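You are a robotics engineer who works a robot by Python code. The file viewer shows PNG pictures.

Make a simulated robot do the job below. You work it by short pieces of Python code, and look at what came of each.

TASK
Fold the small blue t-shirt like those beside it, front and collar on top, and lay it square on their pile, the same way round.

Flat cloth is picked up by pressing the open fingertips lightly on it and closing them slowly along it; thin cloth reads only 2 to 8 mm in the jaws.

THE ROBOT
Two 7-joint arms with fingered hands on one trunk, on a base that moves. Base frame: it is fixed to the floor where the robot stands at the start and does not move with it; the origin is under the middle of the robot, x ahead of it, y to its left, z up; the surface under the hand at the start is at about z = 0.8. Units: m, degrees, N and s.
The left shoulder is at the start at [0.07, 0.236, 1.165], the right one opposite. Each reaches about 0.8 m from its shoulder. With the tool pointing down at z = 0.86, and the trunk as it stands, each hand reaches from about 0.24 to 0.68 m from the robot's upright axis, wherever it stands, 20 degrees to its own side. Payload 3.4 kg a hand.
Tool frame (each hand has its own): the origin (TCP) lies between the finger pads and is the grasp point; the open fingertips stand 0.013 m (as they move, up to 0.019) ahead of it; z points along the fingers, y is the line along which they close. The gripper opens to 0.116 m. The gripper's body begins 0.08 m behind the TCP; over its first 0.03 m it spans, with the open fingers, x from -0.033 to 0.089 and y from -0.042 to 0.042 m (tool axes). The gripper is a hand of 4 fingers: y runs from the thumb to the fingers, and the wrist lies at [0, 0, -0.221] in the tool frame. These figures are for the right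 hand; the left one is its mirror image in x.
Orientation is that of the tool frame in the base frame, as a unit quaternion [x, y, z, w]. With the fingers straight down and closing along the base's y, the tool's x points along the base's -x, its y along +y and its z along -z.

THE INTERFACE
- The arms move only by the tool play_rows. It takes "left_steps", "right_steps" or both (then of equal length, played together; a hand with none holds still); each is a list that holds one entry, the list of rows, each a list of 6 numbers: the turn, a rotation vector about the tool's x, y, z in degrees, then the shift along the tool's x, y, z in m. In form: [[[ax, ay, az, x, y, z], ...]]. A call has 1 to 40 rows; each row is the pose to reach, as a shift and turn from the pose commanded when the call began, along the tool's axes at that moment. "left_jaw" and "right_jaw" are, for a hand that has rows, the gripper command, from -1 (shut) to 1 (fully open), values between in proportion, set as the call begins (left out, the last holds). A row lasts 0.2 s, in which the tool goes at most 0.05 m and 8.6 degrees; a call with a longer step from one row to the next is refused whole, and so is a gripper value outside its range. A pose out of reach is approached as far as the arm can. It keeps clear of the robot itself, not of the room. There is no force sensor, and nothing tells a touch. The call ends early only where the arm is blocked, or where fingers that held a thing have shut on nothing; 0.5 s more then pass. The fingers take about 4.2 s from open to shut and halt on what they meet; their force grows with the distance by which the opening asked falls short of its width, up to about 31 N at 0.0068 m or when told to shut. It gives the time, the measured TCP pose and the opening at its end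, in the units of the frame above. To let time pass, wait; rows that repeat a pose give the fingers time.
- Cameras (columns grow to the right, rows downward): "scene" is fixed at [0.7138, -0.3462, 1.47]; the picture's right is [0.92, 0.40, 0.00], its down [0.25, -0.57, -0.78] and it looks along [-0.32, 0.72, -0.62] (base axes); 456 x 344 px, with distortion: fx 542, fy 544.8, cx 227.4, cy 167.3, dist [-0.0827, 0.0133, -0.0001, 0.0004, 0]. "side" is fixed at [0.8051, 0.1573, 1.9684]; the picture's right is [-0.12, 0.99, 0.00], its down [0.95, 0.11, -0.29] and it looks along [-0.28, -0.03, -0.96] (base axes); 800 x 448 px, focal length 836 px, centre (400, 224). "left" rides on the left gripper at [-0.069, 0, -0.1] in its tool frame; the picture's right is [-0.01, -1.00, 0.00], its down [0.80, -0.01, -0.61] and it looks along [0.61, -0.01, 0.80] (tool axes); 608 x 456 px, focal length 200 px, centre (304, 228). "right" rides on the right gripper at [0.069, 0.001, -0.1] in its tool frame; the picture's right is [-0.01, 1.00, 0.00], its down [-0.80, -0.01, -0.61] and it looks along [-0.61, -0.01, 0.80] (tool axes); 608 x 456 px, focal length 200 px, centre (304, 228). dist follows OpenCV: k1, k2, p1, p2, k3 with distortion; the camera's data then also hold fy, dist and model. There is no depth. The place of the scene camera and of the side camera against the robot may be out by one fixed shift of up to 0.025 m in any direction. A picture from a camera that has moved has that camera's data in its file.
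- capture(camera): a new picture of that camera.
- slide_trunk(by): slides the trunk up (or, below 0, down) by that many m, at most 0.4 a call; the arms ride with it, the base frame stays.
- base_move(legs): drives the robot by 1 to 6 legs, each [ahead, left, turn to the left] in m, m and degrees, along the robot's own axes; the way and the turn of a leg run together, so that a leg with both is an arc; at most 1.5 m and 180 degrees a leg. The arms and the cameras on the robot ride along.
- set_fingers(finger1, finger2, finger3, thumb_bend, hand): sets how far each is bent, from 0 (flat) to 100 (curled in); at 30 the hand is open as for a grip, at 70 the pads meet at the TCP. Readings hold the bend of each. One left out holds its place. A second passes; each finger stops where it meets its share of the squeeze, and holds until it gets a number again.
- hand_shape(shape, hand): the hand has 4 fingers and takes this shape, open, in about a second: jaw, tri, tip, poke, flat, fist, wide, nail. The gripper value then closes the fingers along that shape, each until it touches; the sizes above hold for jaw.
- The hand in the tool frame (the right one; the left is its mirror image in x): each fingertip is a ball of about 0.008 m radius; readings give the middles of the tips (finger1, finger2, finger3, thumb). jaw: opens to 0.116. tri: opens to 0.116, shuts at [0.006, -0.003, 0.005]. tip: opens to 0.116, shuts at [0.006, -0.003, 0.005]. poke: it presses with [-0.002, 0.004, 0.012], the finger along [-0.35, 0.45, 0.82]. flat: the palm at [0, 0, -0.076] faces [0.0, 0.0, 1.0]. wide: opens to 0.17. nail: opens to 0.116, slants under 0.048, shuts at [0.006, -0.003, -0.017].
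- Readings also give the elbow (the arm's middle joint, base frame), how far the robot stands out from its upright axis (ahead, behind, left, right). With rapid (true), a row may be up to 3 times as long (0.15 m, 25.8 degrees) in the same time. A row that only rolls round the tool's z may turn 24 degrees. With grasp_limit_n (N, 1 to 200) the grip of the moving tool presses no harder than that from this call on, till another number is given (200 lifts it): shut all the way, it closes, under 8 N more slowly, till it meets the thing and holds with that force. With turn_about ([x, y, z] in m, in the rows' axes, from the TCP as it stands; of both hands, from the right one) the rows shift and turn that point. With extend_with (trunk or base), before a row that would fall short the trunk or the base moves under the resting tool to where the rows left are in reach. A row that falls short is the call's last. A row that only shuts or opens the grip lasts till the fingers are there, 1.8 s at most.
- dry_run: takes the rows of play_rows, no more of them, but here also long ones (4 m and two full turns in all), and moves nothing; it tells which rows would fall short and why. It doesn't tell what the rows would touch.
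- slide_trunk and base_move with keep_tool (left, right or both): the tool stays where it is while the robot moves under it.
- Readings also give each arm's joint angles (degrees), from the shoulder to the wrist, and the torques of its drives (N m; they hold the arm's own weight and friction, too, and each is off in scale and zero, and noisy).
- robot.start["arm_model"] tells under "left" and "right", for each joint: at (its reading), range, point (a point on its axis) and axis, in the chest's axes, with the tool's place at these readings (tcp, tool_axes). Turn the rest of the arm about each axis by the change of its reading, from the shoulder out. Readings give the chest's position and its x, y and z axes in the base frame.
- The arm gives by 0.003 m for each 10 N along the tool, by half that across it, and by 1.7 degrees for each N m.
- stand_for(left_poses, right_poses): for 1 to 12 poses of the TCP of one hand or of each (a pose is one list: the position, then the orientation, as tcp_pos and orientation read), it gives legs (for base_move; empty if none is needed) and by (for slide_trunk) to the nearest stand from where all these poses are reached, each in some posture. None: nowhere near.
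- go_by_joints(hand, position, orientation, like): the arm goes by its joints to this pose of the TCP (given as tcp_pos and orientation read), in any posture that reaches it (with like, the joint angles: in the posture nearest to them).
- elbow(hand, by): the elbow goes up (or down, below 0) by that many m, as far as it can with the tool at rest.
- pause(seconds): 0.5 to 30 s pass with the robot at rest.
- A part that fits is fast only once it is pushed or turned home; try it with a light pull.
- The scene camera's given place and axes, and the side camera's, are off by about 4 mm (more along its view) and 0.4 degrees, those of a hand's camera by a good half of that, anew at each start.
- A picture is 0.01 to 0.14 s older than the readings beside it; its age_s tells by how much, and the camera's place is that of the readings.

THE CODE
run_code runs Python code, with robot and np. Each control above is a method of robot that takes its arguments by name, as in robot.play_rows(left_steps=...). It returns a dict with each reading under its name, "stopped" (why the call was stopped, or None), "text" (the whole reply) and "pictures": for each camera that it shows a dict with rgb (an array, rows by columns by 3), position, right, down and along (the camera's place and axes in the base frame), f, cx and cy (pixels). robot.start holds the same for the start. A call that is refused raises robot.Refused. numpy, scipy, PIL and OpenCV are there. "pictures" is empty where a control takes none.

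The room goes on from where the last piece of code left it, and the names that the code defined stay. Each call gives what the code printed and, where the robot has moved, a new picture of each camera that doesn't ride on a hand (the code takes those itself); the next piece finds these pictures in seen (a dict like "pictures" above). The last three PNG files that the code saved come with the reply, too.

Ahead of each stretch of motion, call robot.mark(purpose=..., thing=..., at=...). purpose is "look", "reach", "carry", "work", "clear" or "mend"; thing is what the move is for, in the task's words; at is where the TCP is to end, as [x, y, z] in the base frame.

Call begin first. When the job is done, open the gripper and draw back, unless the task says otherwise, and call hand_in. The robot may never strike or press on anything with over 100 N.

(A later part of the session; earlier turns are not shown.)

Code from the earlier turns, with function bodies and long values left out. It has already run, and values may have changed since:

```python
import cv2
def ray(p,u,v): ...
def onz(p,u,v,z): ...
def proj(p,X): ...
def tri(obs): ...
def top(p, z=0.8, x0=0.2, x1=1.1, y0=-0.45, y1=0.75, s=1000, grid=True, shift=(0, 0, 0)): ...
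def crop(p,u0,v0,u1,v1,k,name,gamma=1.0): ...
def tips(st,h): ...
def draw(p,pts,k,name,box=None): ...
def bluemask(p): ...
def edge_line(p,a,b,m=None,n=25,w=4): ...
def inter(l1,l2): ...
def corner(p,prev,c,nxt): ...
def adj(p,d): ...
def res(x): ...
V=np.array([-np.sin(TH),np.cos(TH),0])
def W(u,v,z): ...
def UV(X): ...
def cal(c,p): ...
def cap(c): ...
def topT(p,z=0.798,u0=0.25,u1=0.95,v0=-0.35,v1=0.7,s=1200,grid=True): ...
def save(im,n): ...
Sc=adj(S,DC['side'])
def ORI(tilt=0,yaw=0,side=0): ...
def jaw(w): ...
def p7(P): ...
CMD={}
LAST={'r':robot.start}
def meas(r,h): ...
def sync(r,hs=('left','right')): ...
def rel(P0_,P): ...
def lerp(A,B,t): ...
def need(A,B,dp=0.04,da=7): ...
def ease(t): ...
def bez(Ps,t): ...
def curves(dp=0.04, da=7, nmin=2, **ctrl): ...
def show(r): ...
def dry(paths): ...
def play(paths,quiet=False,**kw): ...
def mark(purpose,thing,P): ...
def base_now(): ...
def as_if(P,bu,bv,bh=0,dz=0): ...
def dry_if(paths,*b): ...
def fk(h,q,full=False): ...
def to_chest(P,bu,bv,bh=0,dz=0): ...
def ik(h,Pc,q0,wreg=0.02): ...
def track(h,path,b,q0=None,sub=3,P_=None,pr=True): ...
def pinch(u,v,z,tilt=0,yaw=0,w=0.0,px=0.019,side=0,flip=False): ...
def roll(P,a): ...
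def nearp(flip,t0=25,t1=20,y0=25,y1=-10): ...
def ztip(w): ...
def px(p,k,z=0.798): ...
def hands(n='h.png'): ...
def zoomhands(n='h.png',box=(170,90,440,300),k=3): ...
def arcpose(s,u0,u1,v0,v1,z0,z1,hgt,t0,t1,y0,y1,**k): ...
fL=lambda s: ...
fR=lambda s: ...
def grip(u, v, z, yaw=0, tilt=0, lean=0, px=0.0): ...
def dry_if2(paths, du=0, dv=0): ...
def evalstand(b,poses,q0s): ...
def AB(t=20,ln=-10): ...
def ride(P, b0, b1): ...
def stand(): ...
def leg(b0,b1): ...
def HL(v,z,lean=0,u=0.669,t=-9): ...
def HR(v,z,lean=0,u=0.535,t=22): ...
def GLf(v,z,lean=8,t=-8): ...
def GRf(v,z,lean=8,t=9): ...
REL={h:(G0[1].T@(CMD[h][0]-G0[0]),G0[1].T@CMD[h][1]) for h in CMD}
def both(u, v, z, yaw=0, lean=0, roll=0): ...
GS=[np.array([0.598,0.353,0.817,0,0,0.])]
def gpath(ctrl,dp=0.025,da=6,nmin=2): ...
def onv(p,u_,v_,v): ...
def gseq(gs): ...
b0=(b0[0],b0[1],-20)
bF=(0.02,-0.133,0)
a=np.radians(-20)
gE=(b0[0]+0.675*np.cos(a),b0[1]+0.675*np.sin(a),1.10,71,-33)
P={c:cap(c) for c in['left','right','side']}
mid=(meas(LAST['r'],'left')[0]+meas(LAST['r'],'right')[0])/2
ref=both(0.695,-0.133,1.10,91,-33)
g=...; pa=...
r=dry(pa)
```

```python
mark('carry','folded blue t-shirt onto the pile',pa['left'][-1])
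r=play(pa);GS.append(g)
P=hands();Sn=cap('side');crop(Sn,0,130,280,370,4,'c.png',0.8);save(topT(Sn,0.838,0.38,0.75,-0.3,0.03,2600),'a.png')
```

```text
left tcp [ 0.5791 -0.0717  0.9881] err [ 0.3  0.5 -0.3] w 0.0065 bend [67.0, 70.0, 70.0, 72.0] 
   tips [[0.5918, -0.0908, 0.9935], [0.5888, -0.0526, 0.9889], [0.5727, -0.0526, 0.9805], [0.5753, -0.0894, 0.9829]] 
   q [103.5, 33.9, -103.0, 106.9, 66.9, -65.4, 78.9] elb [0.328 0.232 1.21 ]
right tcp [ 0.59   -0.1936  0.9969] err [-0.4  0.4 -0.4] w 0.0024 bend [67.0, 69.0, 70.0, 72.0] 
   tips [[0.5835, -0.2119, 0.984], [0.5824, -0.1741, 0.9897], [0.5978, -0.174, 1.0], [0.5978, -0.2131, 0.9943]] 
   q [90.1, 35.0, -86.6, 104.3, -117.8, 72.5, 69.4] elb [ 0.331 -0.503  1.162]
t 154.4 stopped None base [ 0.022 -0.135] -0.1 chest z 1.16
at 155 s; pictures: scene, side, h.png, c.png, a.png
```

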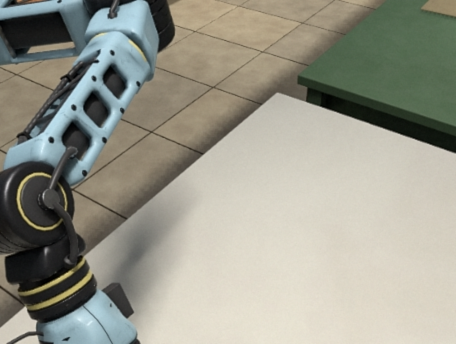

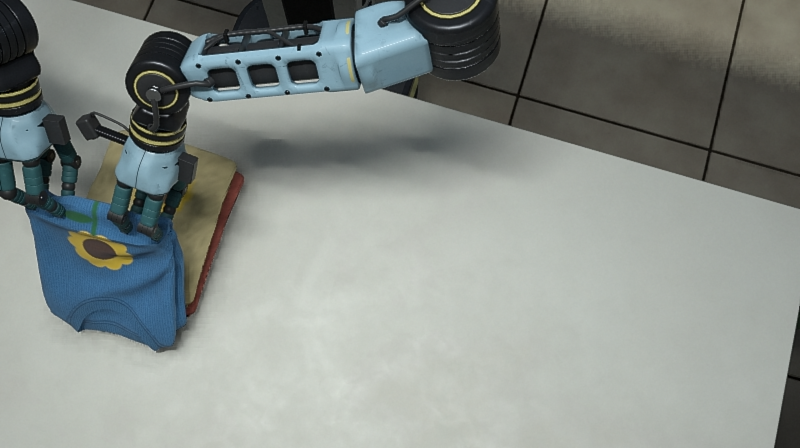

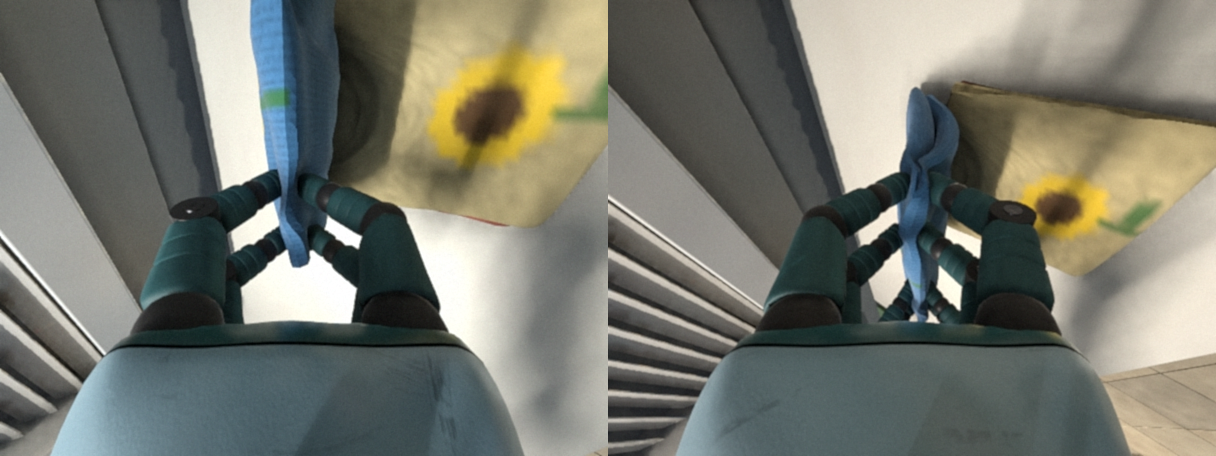

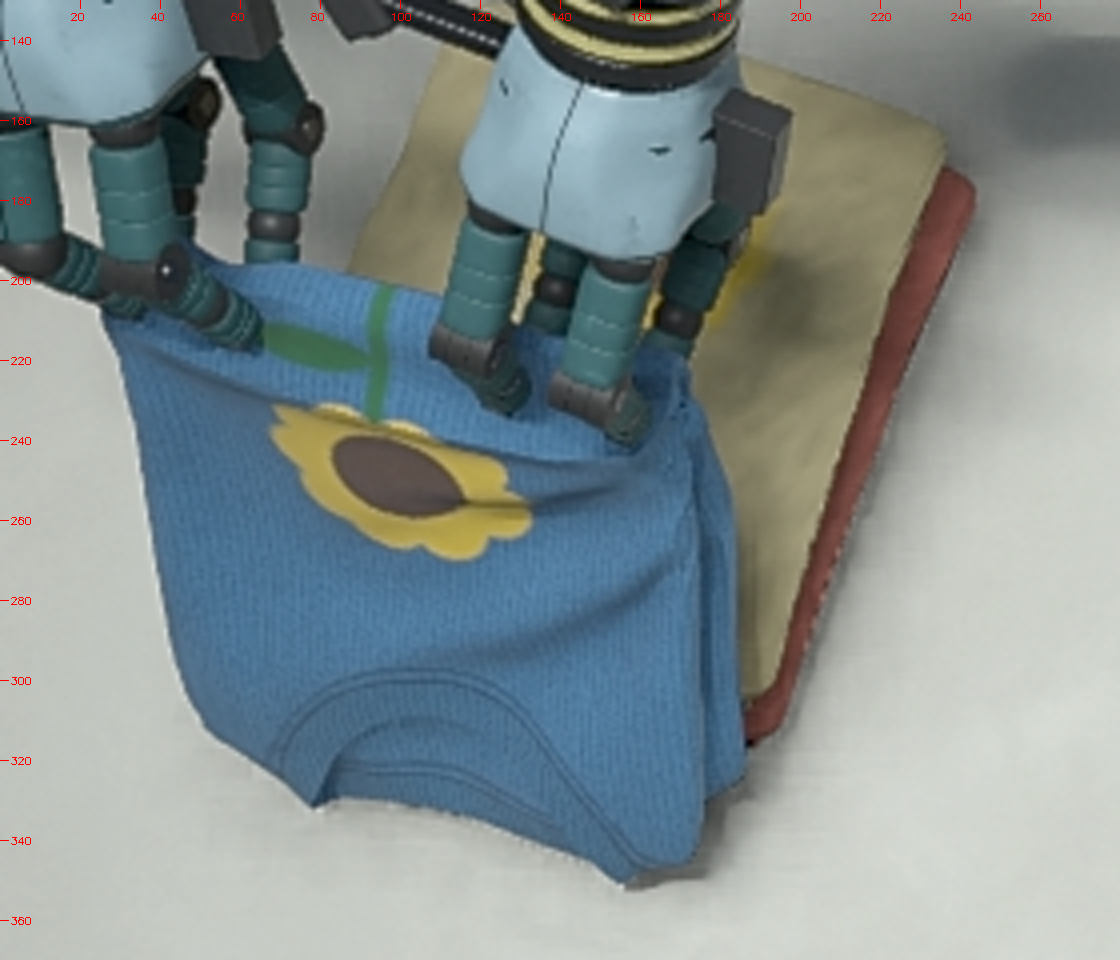

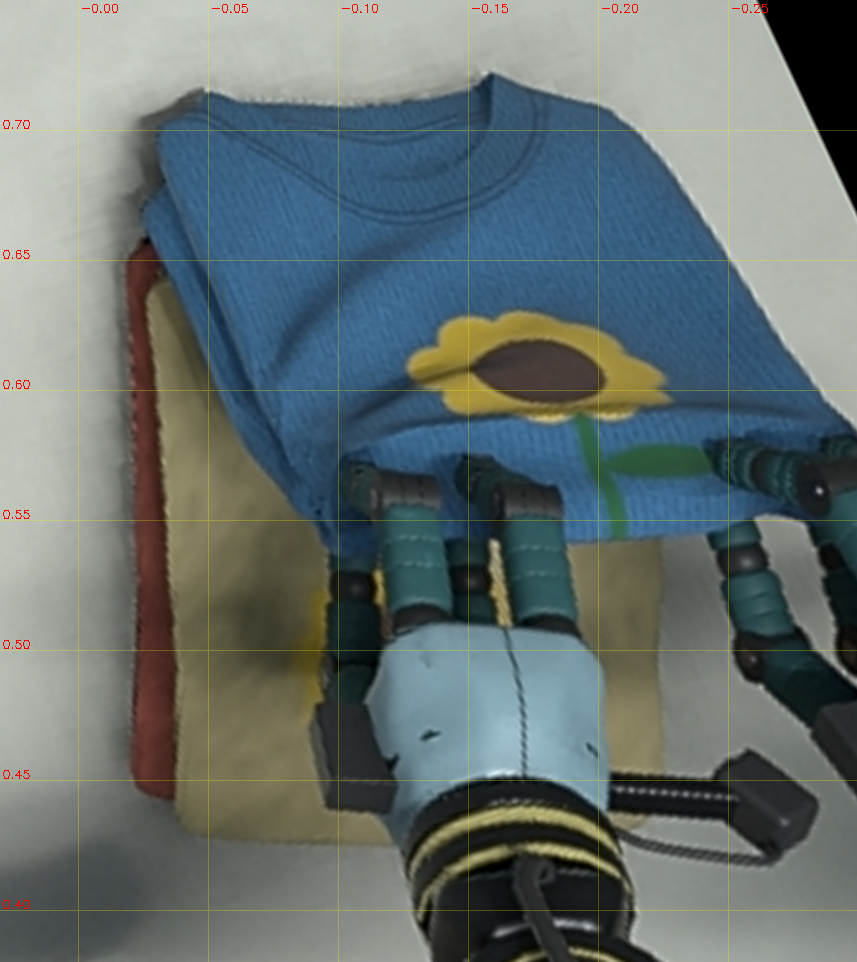

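```python
pa,g=gpath([(0.53,-0.133,0.975,91,-45),(0.492,-0.133,0.930,91,-48)],dp=0.013)
r=dry(pa)
if 'every row' in r['text']:
    mark('carry','folded blue t-shirt onto the pile',pa['left'][-1])
    r=play(pa);GS.append(g)
    P=hands();Sn=cap('side');save(topT(Sn,0.838,0.38,0.75,-0.3,0.03,2600),'a.png')
```

```text
every row is in reach
left fingertips at the last pose, as now bent (base frame): [[0.472, -0.182, 0.935], [0.477, -0.144, 0.93], [0.462, -0.141, 0.919], [0.458, -0.177, 0.923]]
right fingertips at the last pose, as now bent (base frame): [[0.444, -0.299, 0.924], [0.449, -0.261, 0.93], [0.464, -0.264, 0.942], [0.457, -0.302, 0.936]]
left tcp [ 0.4858 -0.0715  0.9283] err [-0.2  0.7  0.5] w 0.0065 bend [66.0, 70.0, 70.0, 72.0] 
   tips [[0.4979, -0.0905, 0.935], [0.4954, -0.0523, 0.9301], [0.4802, -0.0524, 0.9201], [0.4828, -0.0891, 0.9249]] 
   q [97.6, 37.9, -110.0, 129.8, 42.4, -72.0, 102.4] elb [0.322 0.249 1.182]
right tcp [ 0.4961 -0.1932  0.9377] err [-0.5  0.8 -0. ] w 0.0024 bend [67.0, 69.0, 69.0, 72.0] 
   tips [[0.491, -0.2115, 0.9241], [0.4893, -0.1737, 0.9298], [0.5035, -0.1736, 0.9416], [0.5041, -0.2127, 0.9359]] 
   q [83.7, 41.8, -95.2, 128.7, -139.8, 75.4, 90.3] elb [ 0.312 -0.531  1.134]
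t 157.2 stopped None base [ 0.022 -0.135] -0.1 chest z 1.161
at 158 s; pictures: scene, side, h.png, a.png
```

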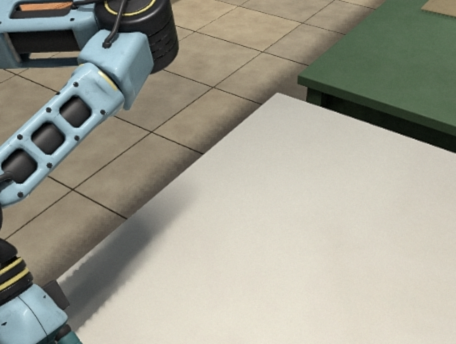

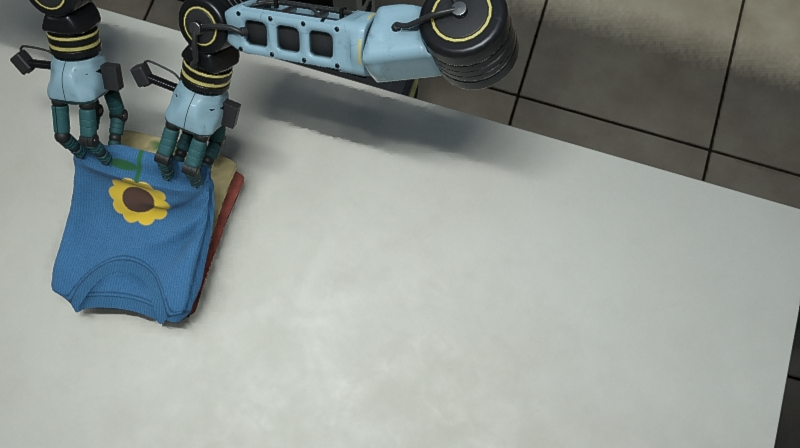

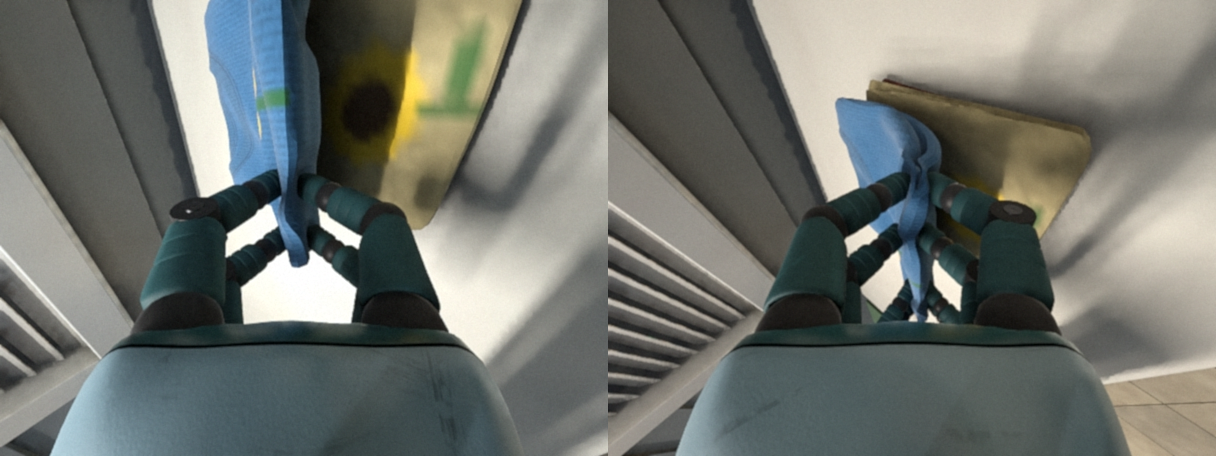

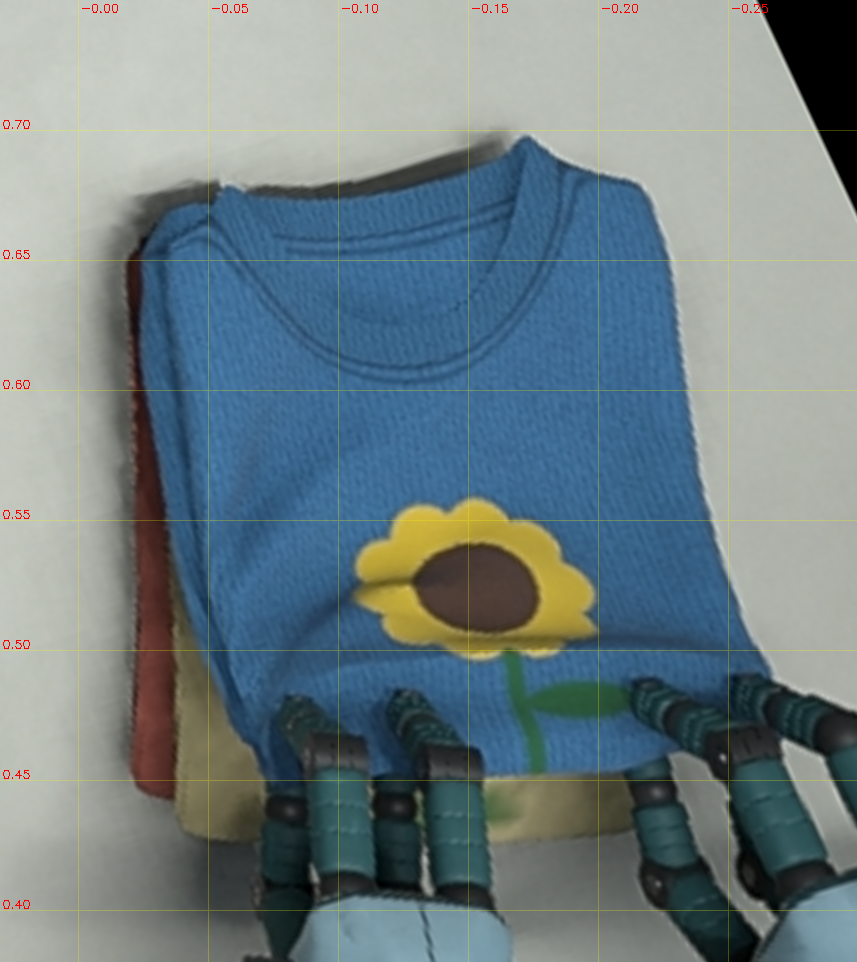

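```python
pa,g=gpath([(0.455,-0.1325,0.905,89,-50),(0.441,-0.132,0.857,88.5,-53)],dp=0.012)
r=dry(pa)
if 'every row' in r['text']:
    mark('carry','folded blue t-shirt onto the pile',pa['left'][-1])
    r=play(pa);GS.append(g)
    P=hands();Sn=cap('side');save(topT(Sn,0.845,0.38,0.75,-0.3,0.03,2600),'a.png')
```

```text
every row is in reach
left fingertips at the last pose, as now bent (base frame): [[0.424, -0.172, 0.862], [0.43, -0.134, 0.858], [0.417, -0.131, 0.845], [0.411, -0.167, 0.851]]
right fingertips at the last pose, as now bent (base frame): [[0.391, -0.288, 0.851], [0.398, -0.25, 0.856], [0.411, -0.253, 0.87], [0.403, -0.291, 0.864]]
left tcp [ 0.4377 -0.071   0.8574] err [-0.2  0.   3. ] w 0.0065 bend [66.0, 70.0, 70.0, 72.0] 
   tips [[0.4483, -0.0905, 0.8652], [0.4479, -0.0522, 0.8602], [0.4337, -0.0517, 0.8487], [0.4343, -0.0884, 0.8537]] 
   q [86.3, 35.4, -120.8, 134.2, 16.2, -77.2, 114.2] elb [0.326 0.24  1.131]
right tcp [ 0.4422 -0.1927  0.8652] err [-0.1  0.4  0.2] w 0.0024 bend [67.0, 69.0, 69.0, 72.0] 
   tips [[0.4376, -0.2108, 0.8512], [0.437, -0.173, 0.8567], [0.45, -0.1735, 0.8698], [0.4501, -0.2113, 0.8641]] 
   q [77.6, 37.6, -110.9, 133.6, -164.0, 80.9, 108.3] elb [ 0.316 -0.515  1.101]
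t 161.2 stopped None base [ 0.022 -0.135] -0.1 chest z 1.1608
at 161 s; pictures: scene, side, h.png, a.png
```

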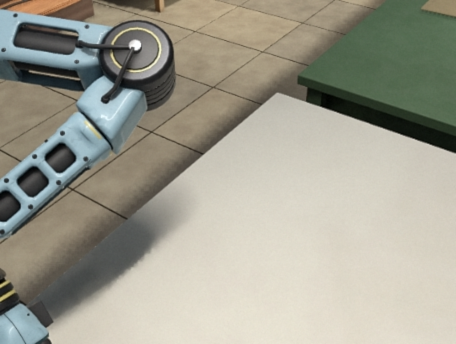

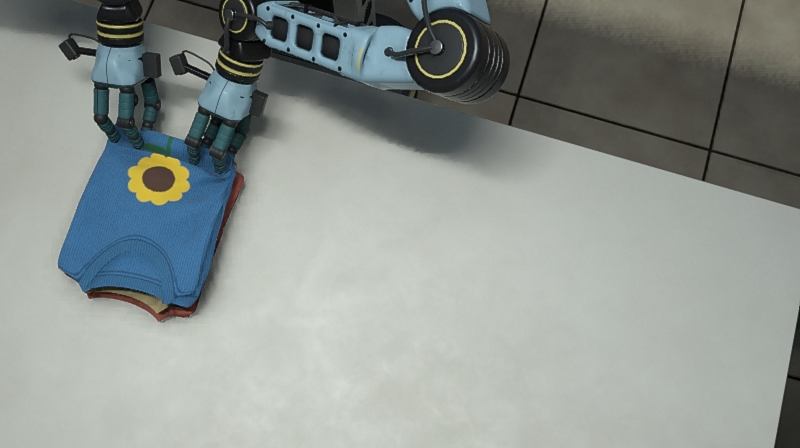

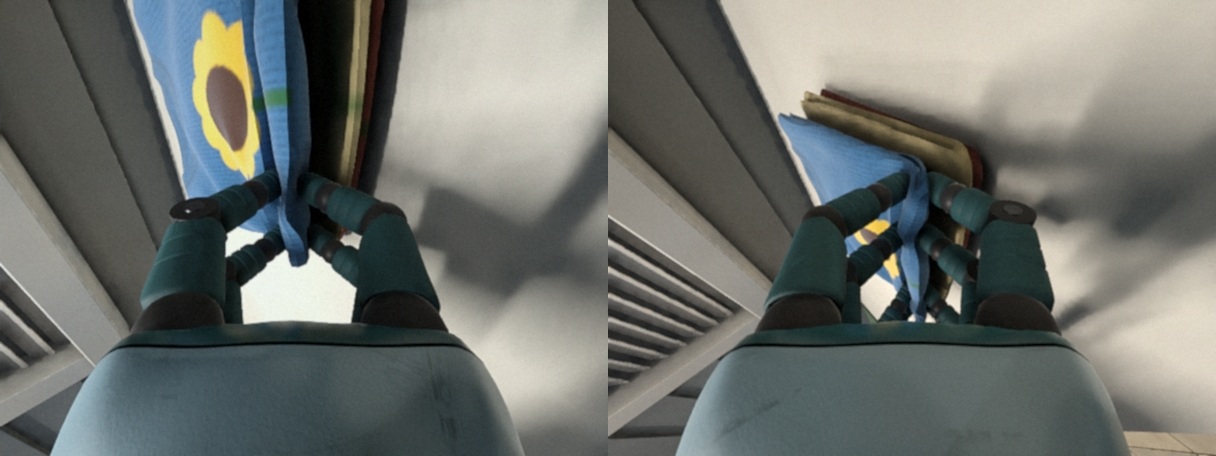

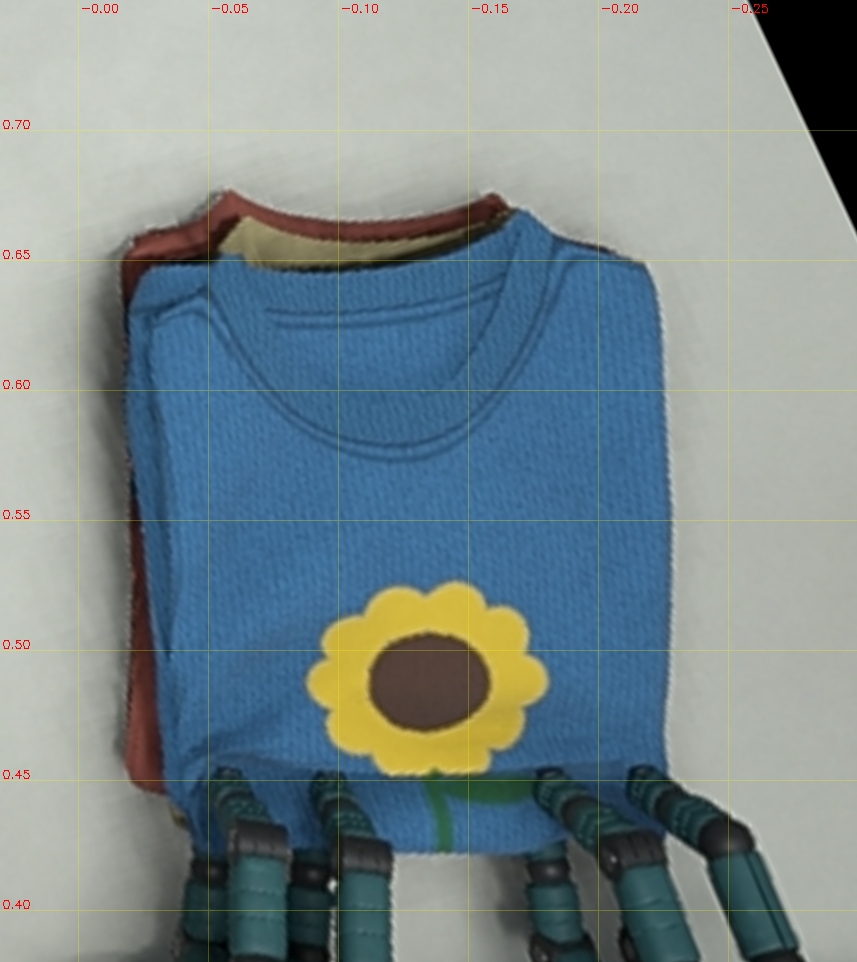

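```python
gs=[(0.441,-0.132,0.861,88.5,-53),(0.441,-0.132,0.865,88.5,-53),(0.440,-0.132,0.868,88.5,-52.5),(0.438,-0.132,0.871,88.5,-52),(0.434,-0.132,0.873,88.5,-51),(0.428,-0.132,0.874,88.5,-50),(0.42,-0.132,0.874,88.5,-48.5)]
pa=gseq(gs)
r=dry(pa)
if 'every row' in r['text']:
    mark('clear','folded blue t-shirt',pa['left'][-1])
    r=play(pa,left_jaw=jaw(0.036),right_jaw=jaw(0.036));GS.append(np.array(list(gs[-1])+[0]))
    P=hands();Sn=cap('side');save(topT(Sn,0.845,0.35,0.72,-0.3,0.03,2600),'a.png')
```

```text
every row is in reach
left fingertips at the last pose, as now bent (base frame): [[0.403, -0.168, 0.879], [0.41, -0.13, 0.874], [0.395, -0.127, 0.863], [0.389, -0.163, 0.868]]
right fingertips at the last pose, as now bent (base frame): [[0.37, -0.284, 0.868], [0.377, -0.247, 0.873], [0.391, -0.25, 0.886], [0.383, -0.286, 0.88]]
left tcp [ 0.4166 -0.071   0.8722] err [-0.1  0.   0.4] w 0.0356 bend [58.0, 57.0, 57.0, 58.0] 
   tips [[0.4364, -0.0911, 0.8875], [0.4425, -0.0533, 0.8837], [0.4018, -0.0525, 0.8495], [0.3987, -0.0908, 0.854]] 
   q [88.9, 36.5, -118.2, 138.5, 24.7, -78.1, 112.9] elb [0.324 0.245 1.144]
right tcp [ 0.4213 -0.1923  0.8814] err [-0.6  0.8 -0.4] w 0.0362 bend [58.0, 57.0, 57.0, 58.0] 
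   tips [[0.4059, -0.2101, 0.8587], [0.4033, -0.1727, 0.8635], [0.4427, -0.1729, 0.8968], [0.4462, -0.2112, 0.8919]] 
   q [78.9, 38.8, -107.3, 137.9, -155.9, 83.1, 106.7] elb [ 0.315 -0.52   1.109]
t 163.2 stopped None base [ 0.022 -0.135] -0.1 chest z 1.1615
at 163 s; pictures: scene, side, h.png, a.png
```

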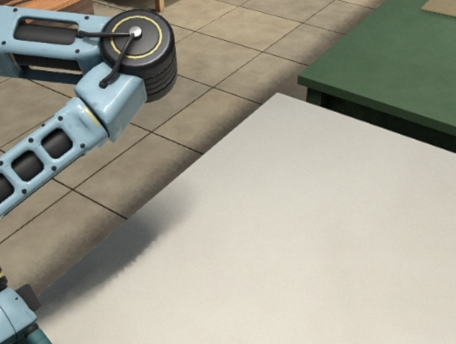

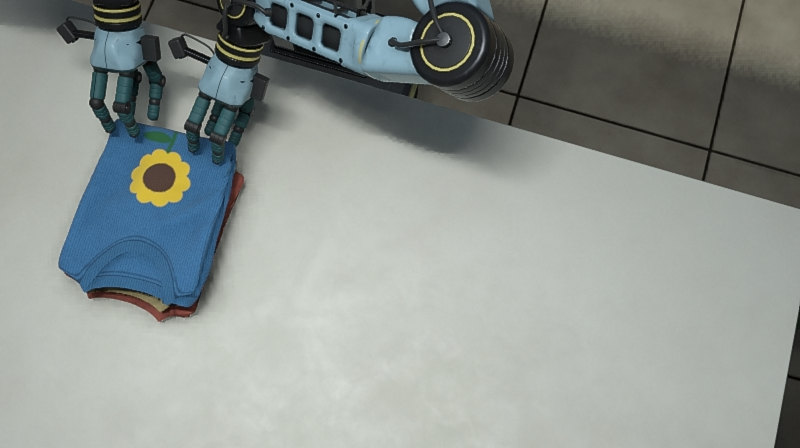

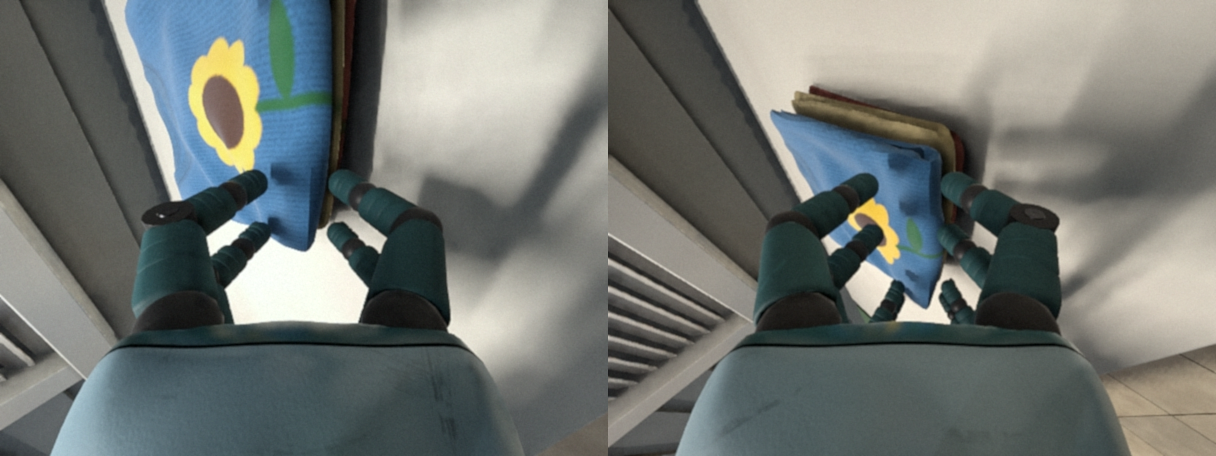

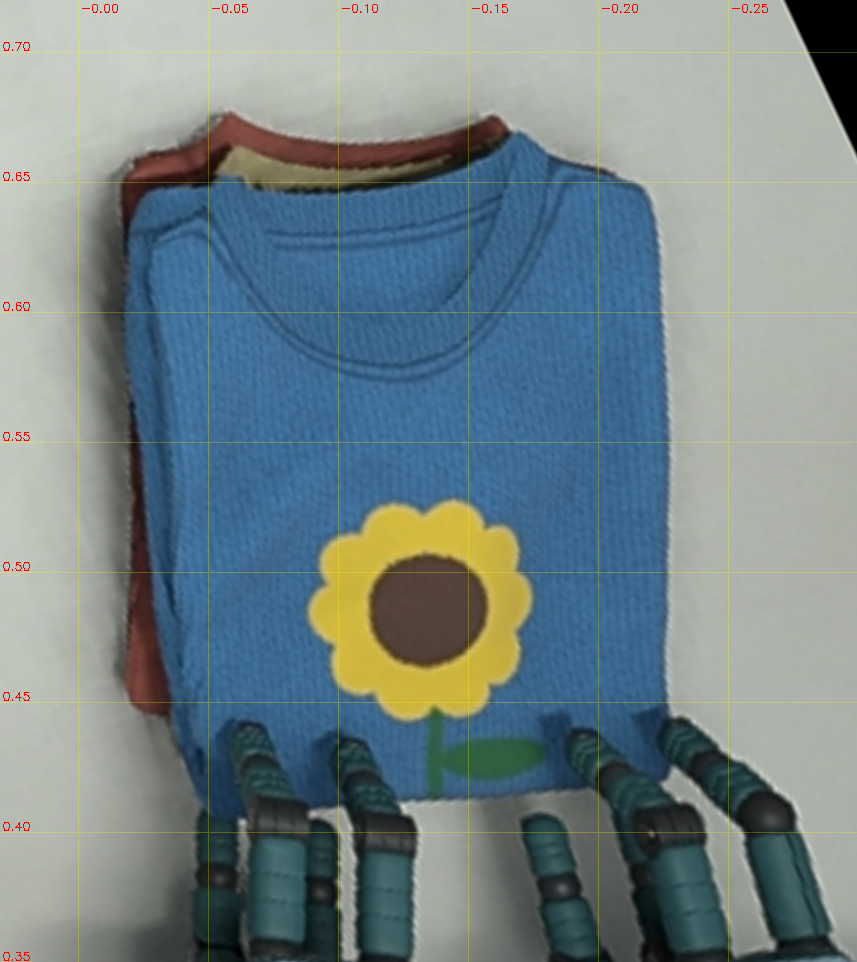

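```python
def spread(g,s):
    o=both(*g);return {h:(o[h][0]+(s if h=='left' else -s)*V,o[h][1]) for h in o}
c1=spread((0.385,-0.132,0.885,88.5,-40),0.0);c2=spread((0.35,-0.132,1.0,88.5,-15),0.07)
pa=curves(left=[c1['left'],c2['left']],right=[c1['right'],c2['right']],dp=0.018,nmin=14)
r=dry(pa)
if 'every row' in r['text']:
    mark('clear','folded blue t-shirt',pa['left'][-1])
    r=play(pa,left_jaw=1,right_jaw=1)
    P=hands();Sn=cap('side');save(np.hstack([topT(Sn,0.845,0.35,0.72,-0.3,0.03,2000),topT(Sc,0.828,0.35,0.72,-0.3,0.03,2000)]),'a.png');crop(Sn,30,100,270,340,4,'c.png',0.9)
```

```text
left hand would fall short: row 7, 8, 9, 10, 11 (row 7: joint 4 at its end (1 is at the shoulder); short by 0.008 m and 1.0 degrees; another posture of the arm reaches the last pose; with extend_with the robot looks for a place from which the rows are in reach)
left fingertips at the last pose, as now bent (base frame): [[0.361, -0.089, 1.002], [0.371, -0.053, 0.997], [0.318, -0.042, 0.99], [0.311, -0.078, 0.995]]
right fingertips at the last pose, as now bent (base frame): [[0.273, -0.336, 0.993], [0.28, -0.299, 0.999], [0.33, -0.31, 1.005], [0.323, -0.347, 0.999]]
at 163 s; pictures: scene, side
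```

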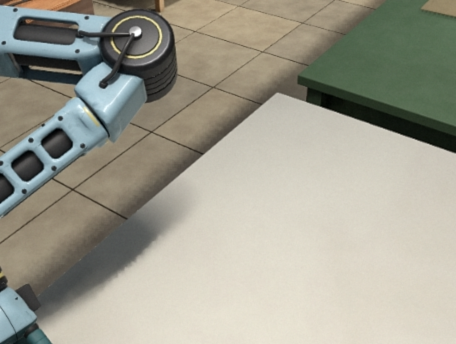

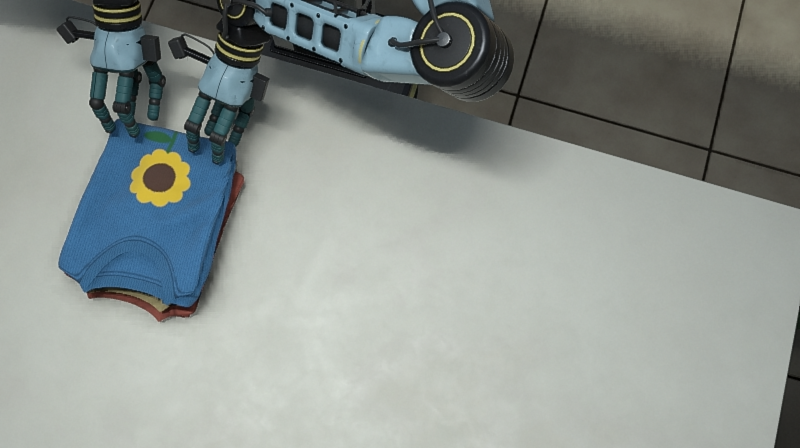

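```python
c1=spread((0.39,-0.132,0.90,88.5,-30),0.0);c2=spread((0.36,-0.132,1.0,88.5,-9),0.04)
pa=curves(left=[c1['left'],c2['left']],right=[c1['right'],c2['right']],dp=0.018,nmin=14)
r=dry(pa)
if 'every row' in r['text']:
    mark('clear','folded blue t-shirt',pa['left'][-1])
    r=play(pa,left_jaw=1,right_jaw=1)
    P=hands();Sn=cap('side');save(np.hstack([topT(Sn,0.845,0.35,0.72,-0.3,0.03,2000),topT(Sc,0.828,0.35,0.72,-0.3,0.03,2000)]),'a.png');crop(Sn,30,100,270,340,4,'c.png',0.9)
```

```text
every row is in reach
left fingertips at the last pose, as now bent (base frame): [[0.366, -0.121, 1.0], [0.375, -0.084, 0.994], [0.322, -0.073, 0.993], [0.315, -0.11, 0.999]]
right fingertips at the last pose, as now bent (base frame): [[0.287, -0.308, 0.995], [0.295, -0.271, 1.001], [0.346, -0.282, 1.002], [0.338, -0.319, 0.996]]
left tcp [ 0.3561 -0.031   1.0017] err [-0.3  0.   0.3] w 0.1156 bend [30.0, 30.0, 30.0, 30.0] 
   tips [[0.4213, -0.0523, 1.0005], [0.4226, -0.0143, 0.9948], [0.2909, -0.0117, 0.9927], [0.29, -0.0492, 0.9984]] 
   q [106.4, 51.0, -93.2, 132.6, 104.4, -81.8, 79.8] elb [0.277 0.296 1.214]
right tcp [ 0.3656 -0.2324  1.0034] err [-0.4  0.8 -0.4] w 0.1156 bend [30.0, 30.0, 30.0, 30.0] 
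   tips [[0.2996, -0.2479, 0.9949], [0.3, -0.2111, 1.0012], [0.432, -0.2143, 1.003], [0.4313, -0.2515, 0.997]] 
   q [93.2, 49.7, -80.3, 130.8, -80.4, 88.7, 83.4] elb [ 0.289 -0.56   1.177]
t 166.7 stopped None base [ 0.022 -0.135] -0.1 chest z 1.161
at 167 s; pictures: scene, side, h.png, a.png, c.png
```

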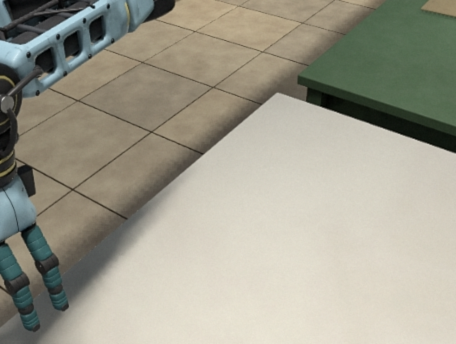

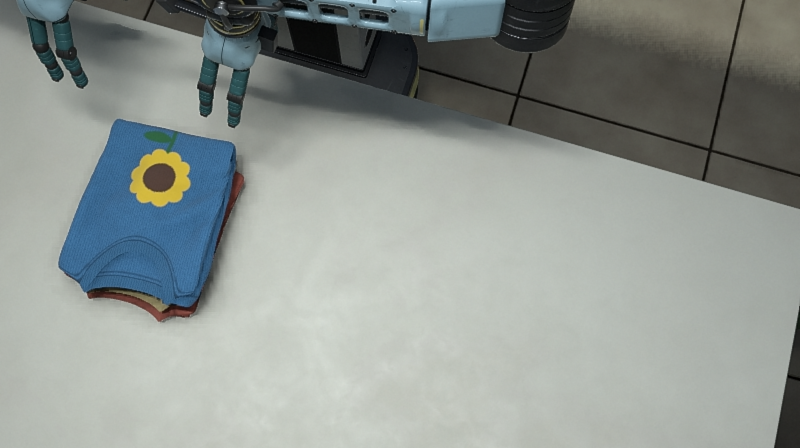

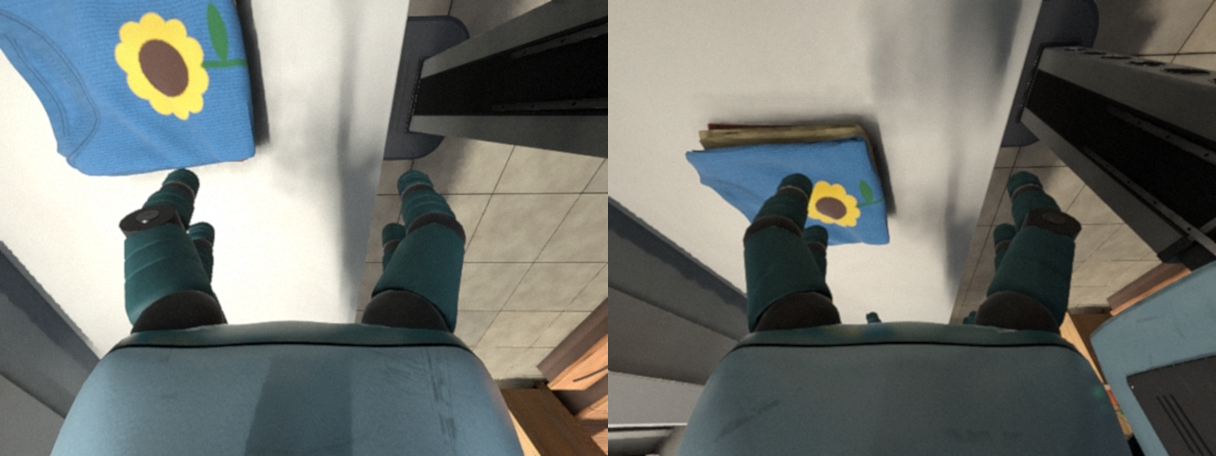

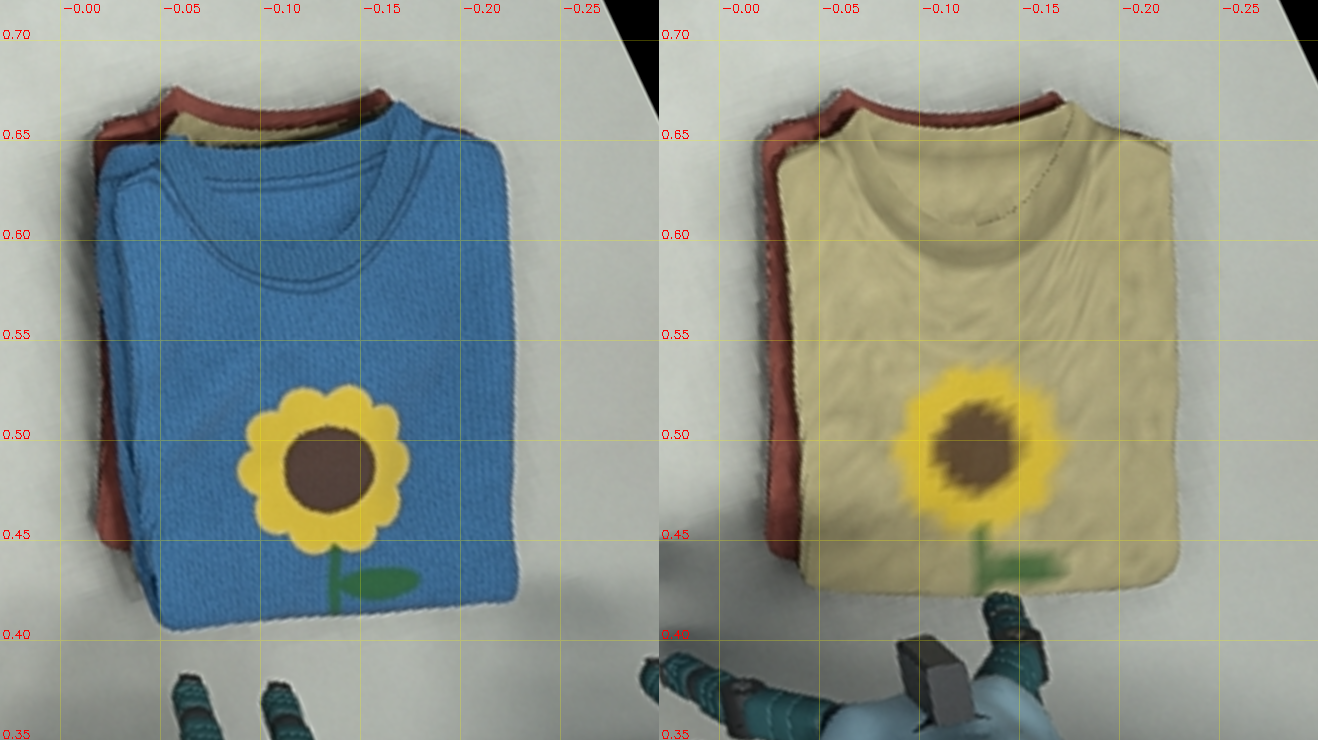

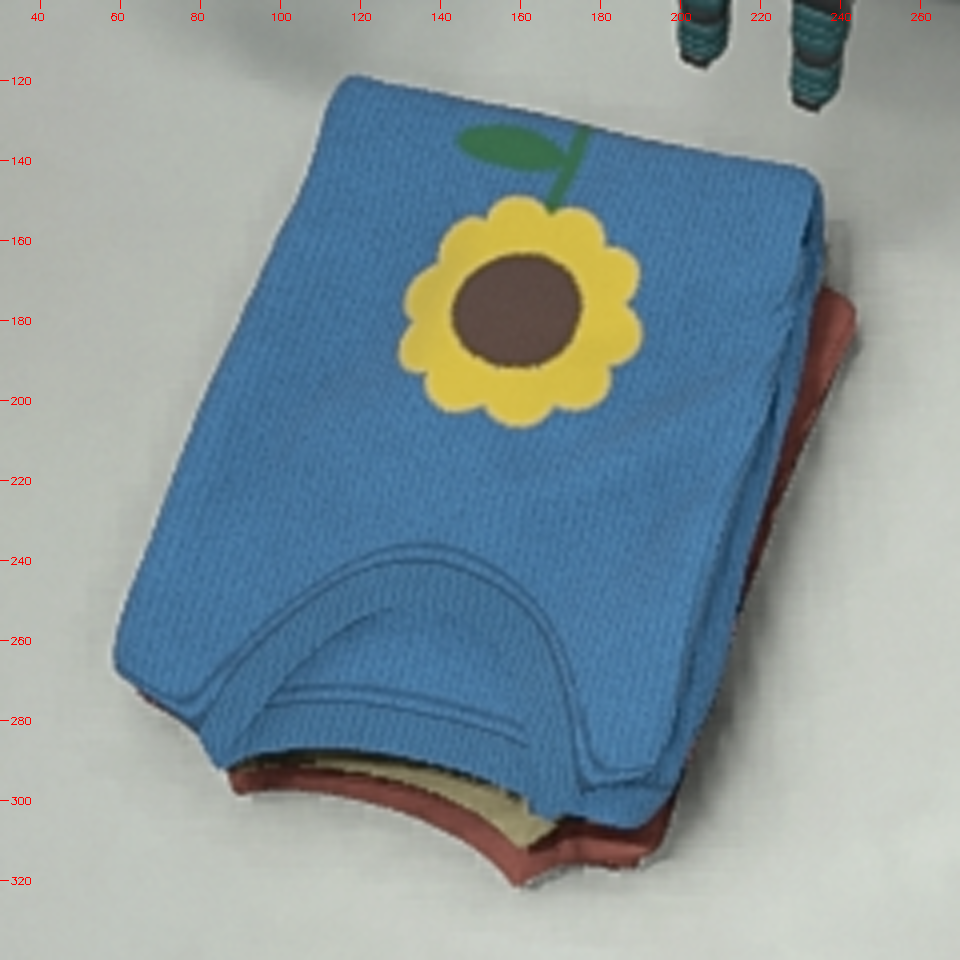

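```python
X,e=tri([(P['left'],164,66),(P['right'],224,208),(Sn,159.5,177.5)]);print('flower',UV(X).round(3),e)
X2,e=tri([(P['right'],79,152),(Sn,58.5,266)]);print('right shoulder',UV(X2).round(3),e)
z=X[2]-0.004
a=Sn['rgb'].astype(float);m=((a[...,2]-a[...,0])>25).astype(np.uint8);m[:112]=0;m[:,260:]=0;m[:135,215:]=0
c=max(cv2.findContours(m,cv2.RETR_EXTERNAL,cv2.CHAIN_APPROX_NONE)[0],key=cv2.contourArea)[:,0]
pts=np.array([UV(onz(Sn,u+.5,v+.5,z))[:2] for u,v in c],np.float32);print('blue',cv2.minAreaRect(pts*1000))
a=Sc['rgb'].astype(float);m=(((a[...,0]-a[...,2])>22)&((a[...,0]-a[...,1])<25)).astype(np.uint8);m[:112]=0;m[:,260:]=0
m=cv2.morphologyEx(m,cv2.MORPH_OPEN,np.ones((3,3),np.uint8))
c=max(cv2.findContours(m,cv2.RETR_EXTERNAL,cv2.CHAIN_APPROX_NONE)[0],key=cv2.contourArea)[:,0]
pts=np.array([UV(onz(Sc,u+.5,v+.5,0.826))[:2] for u,v in c],np.float32);print('yellow',cv2.minAreaRect(pts*1000))
crop(P['right'],60,100,300,260,5,'b.png',0.8)
```

```text
flower [ 0.491 -0.127  0.868] [array([2. , 2.9]), array([-0.7, -0.2]), array([-1.3, -0.5])]
right shoulder [ 0.648 -0.212  0.857] [array([-0.3, -0.1]), array([ 0.2, -0. ])]
blue ((541.7328491210938, -119.24742126464844), (249.31878662109375, 204.4820556640625), 4.9807939529418945)
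yellow ((544.2955932617188, -131.386474609375), (245.7546844482422, 198.3990478515625), 2.134681224822998)
at 167 s; pictures: b.png
```

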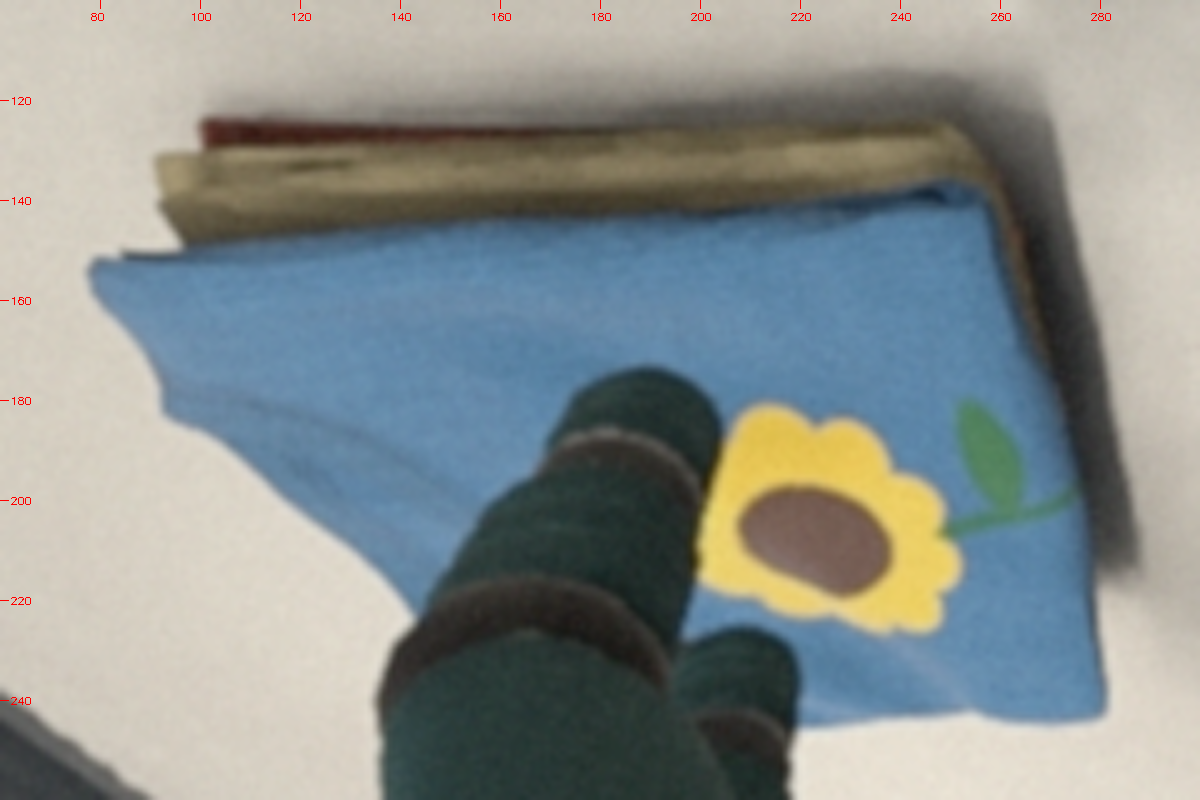

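Request:
hand_in()

```text
Handed in.
```

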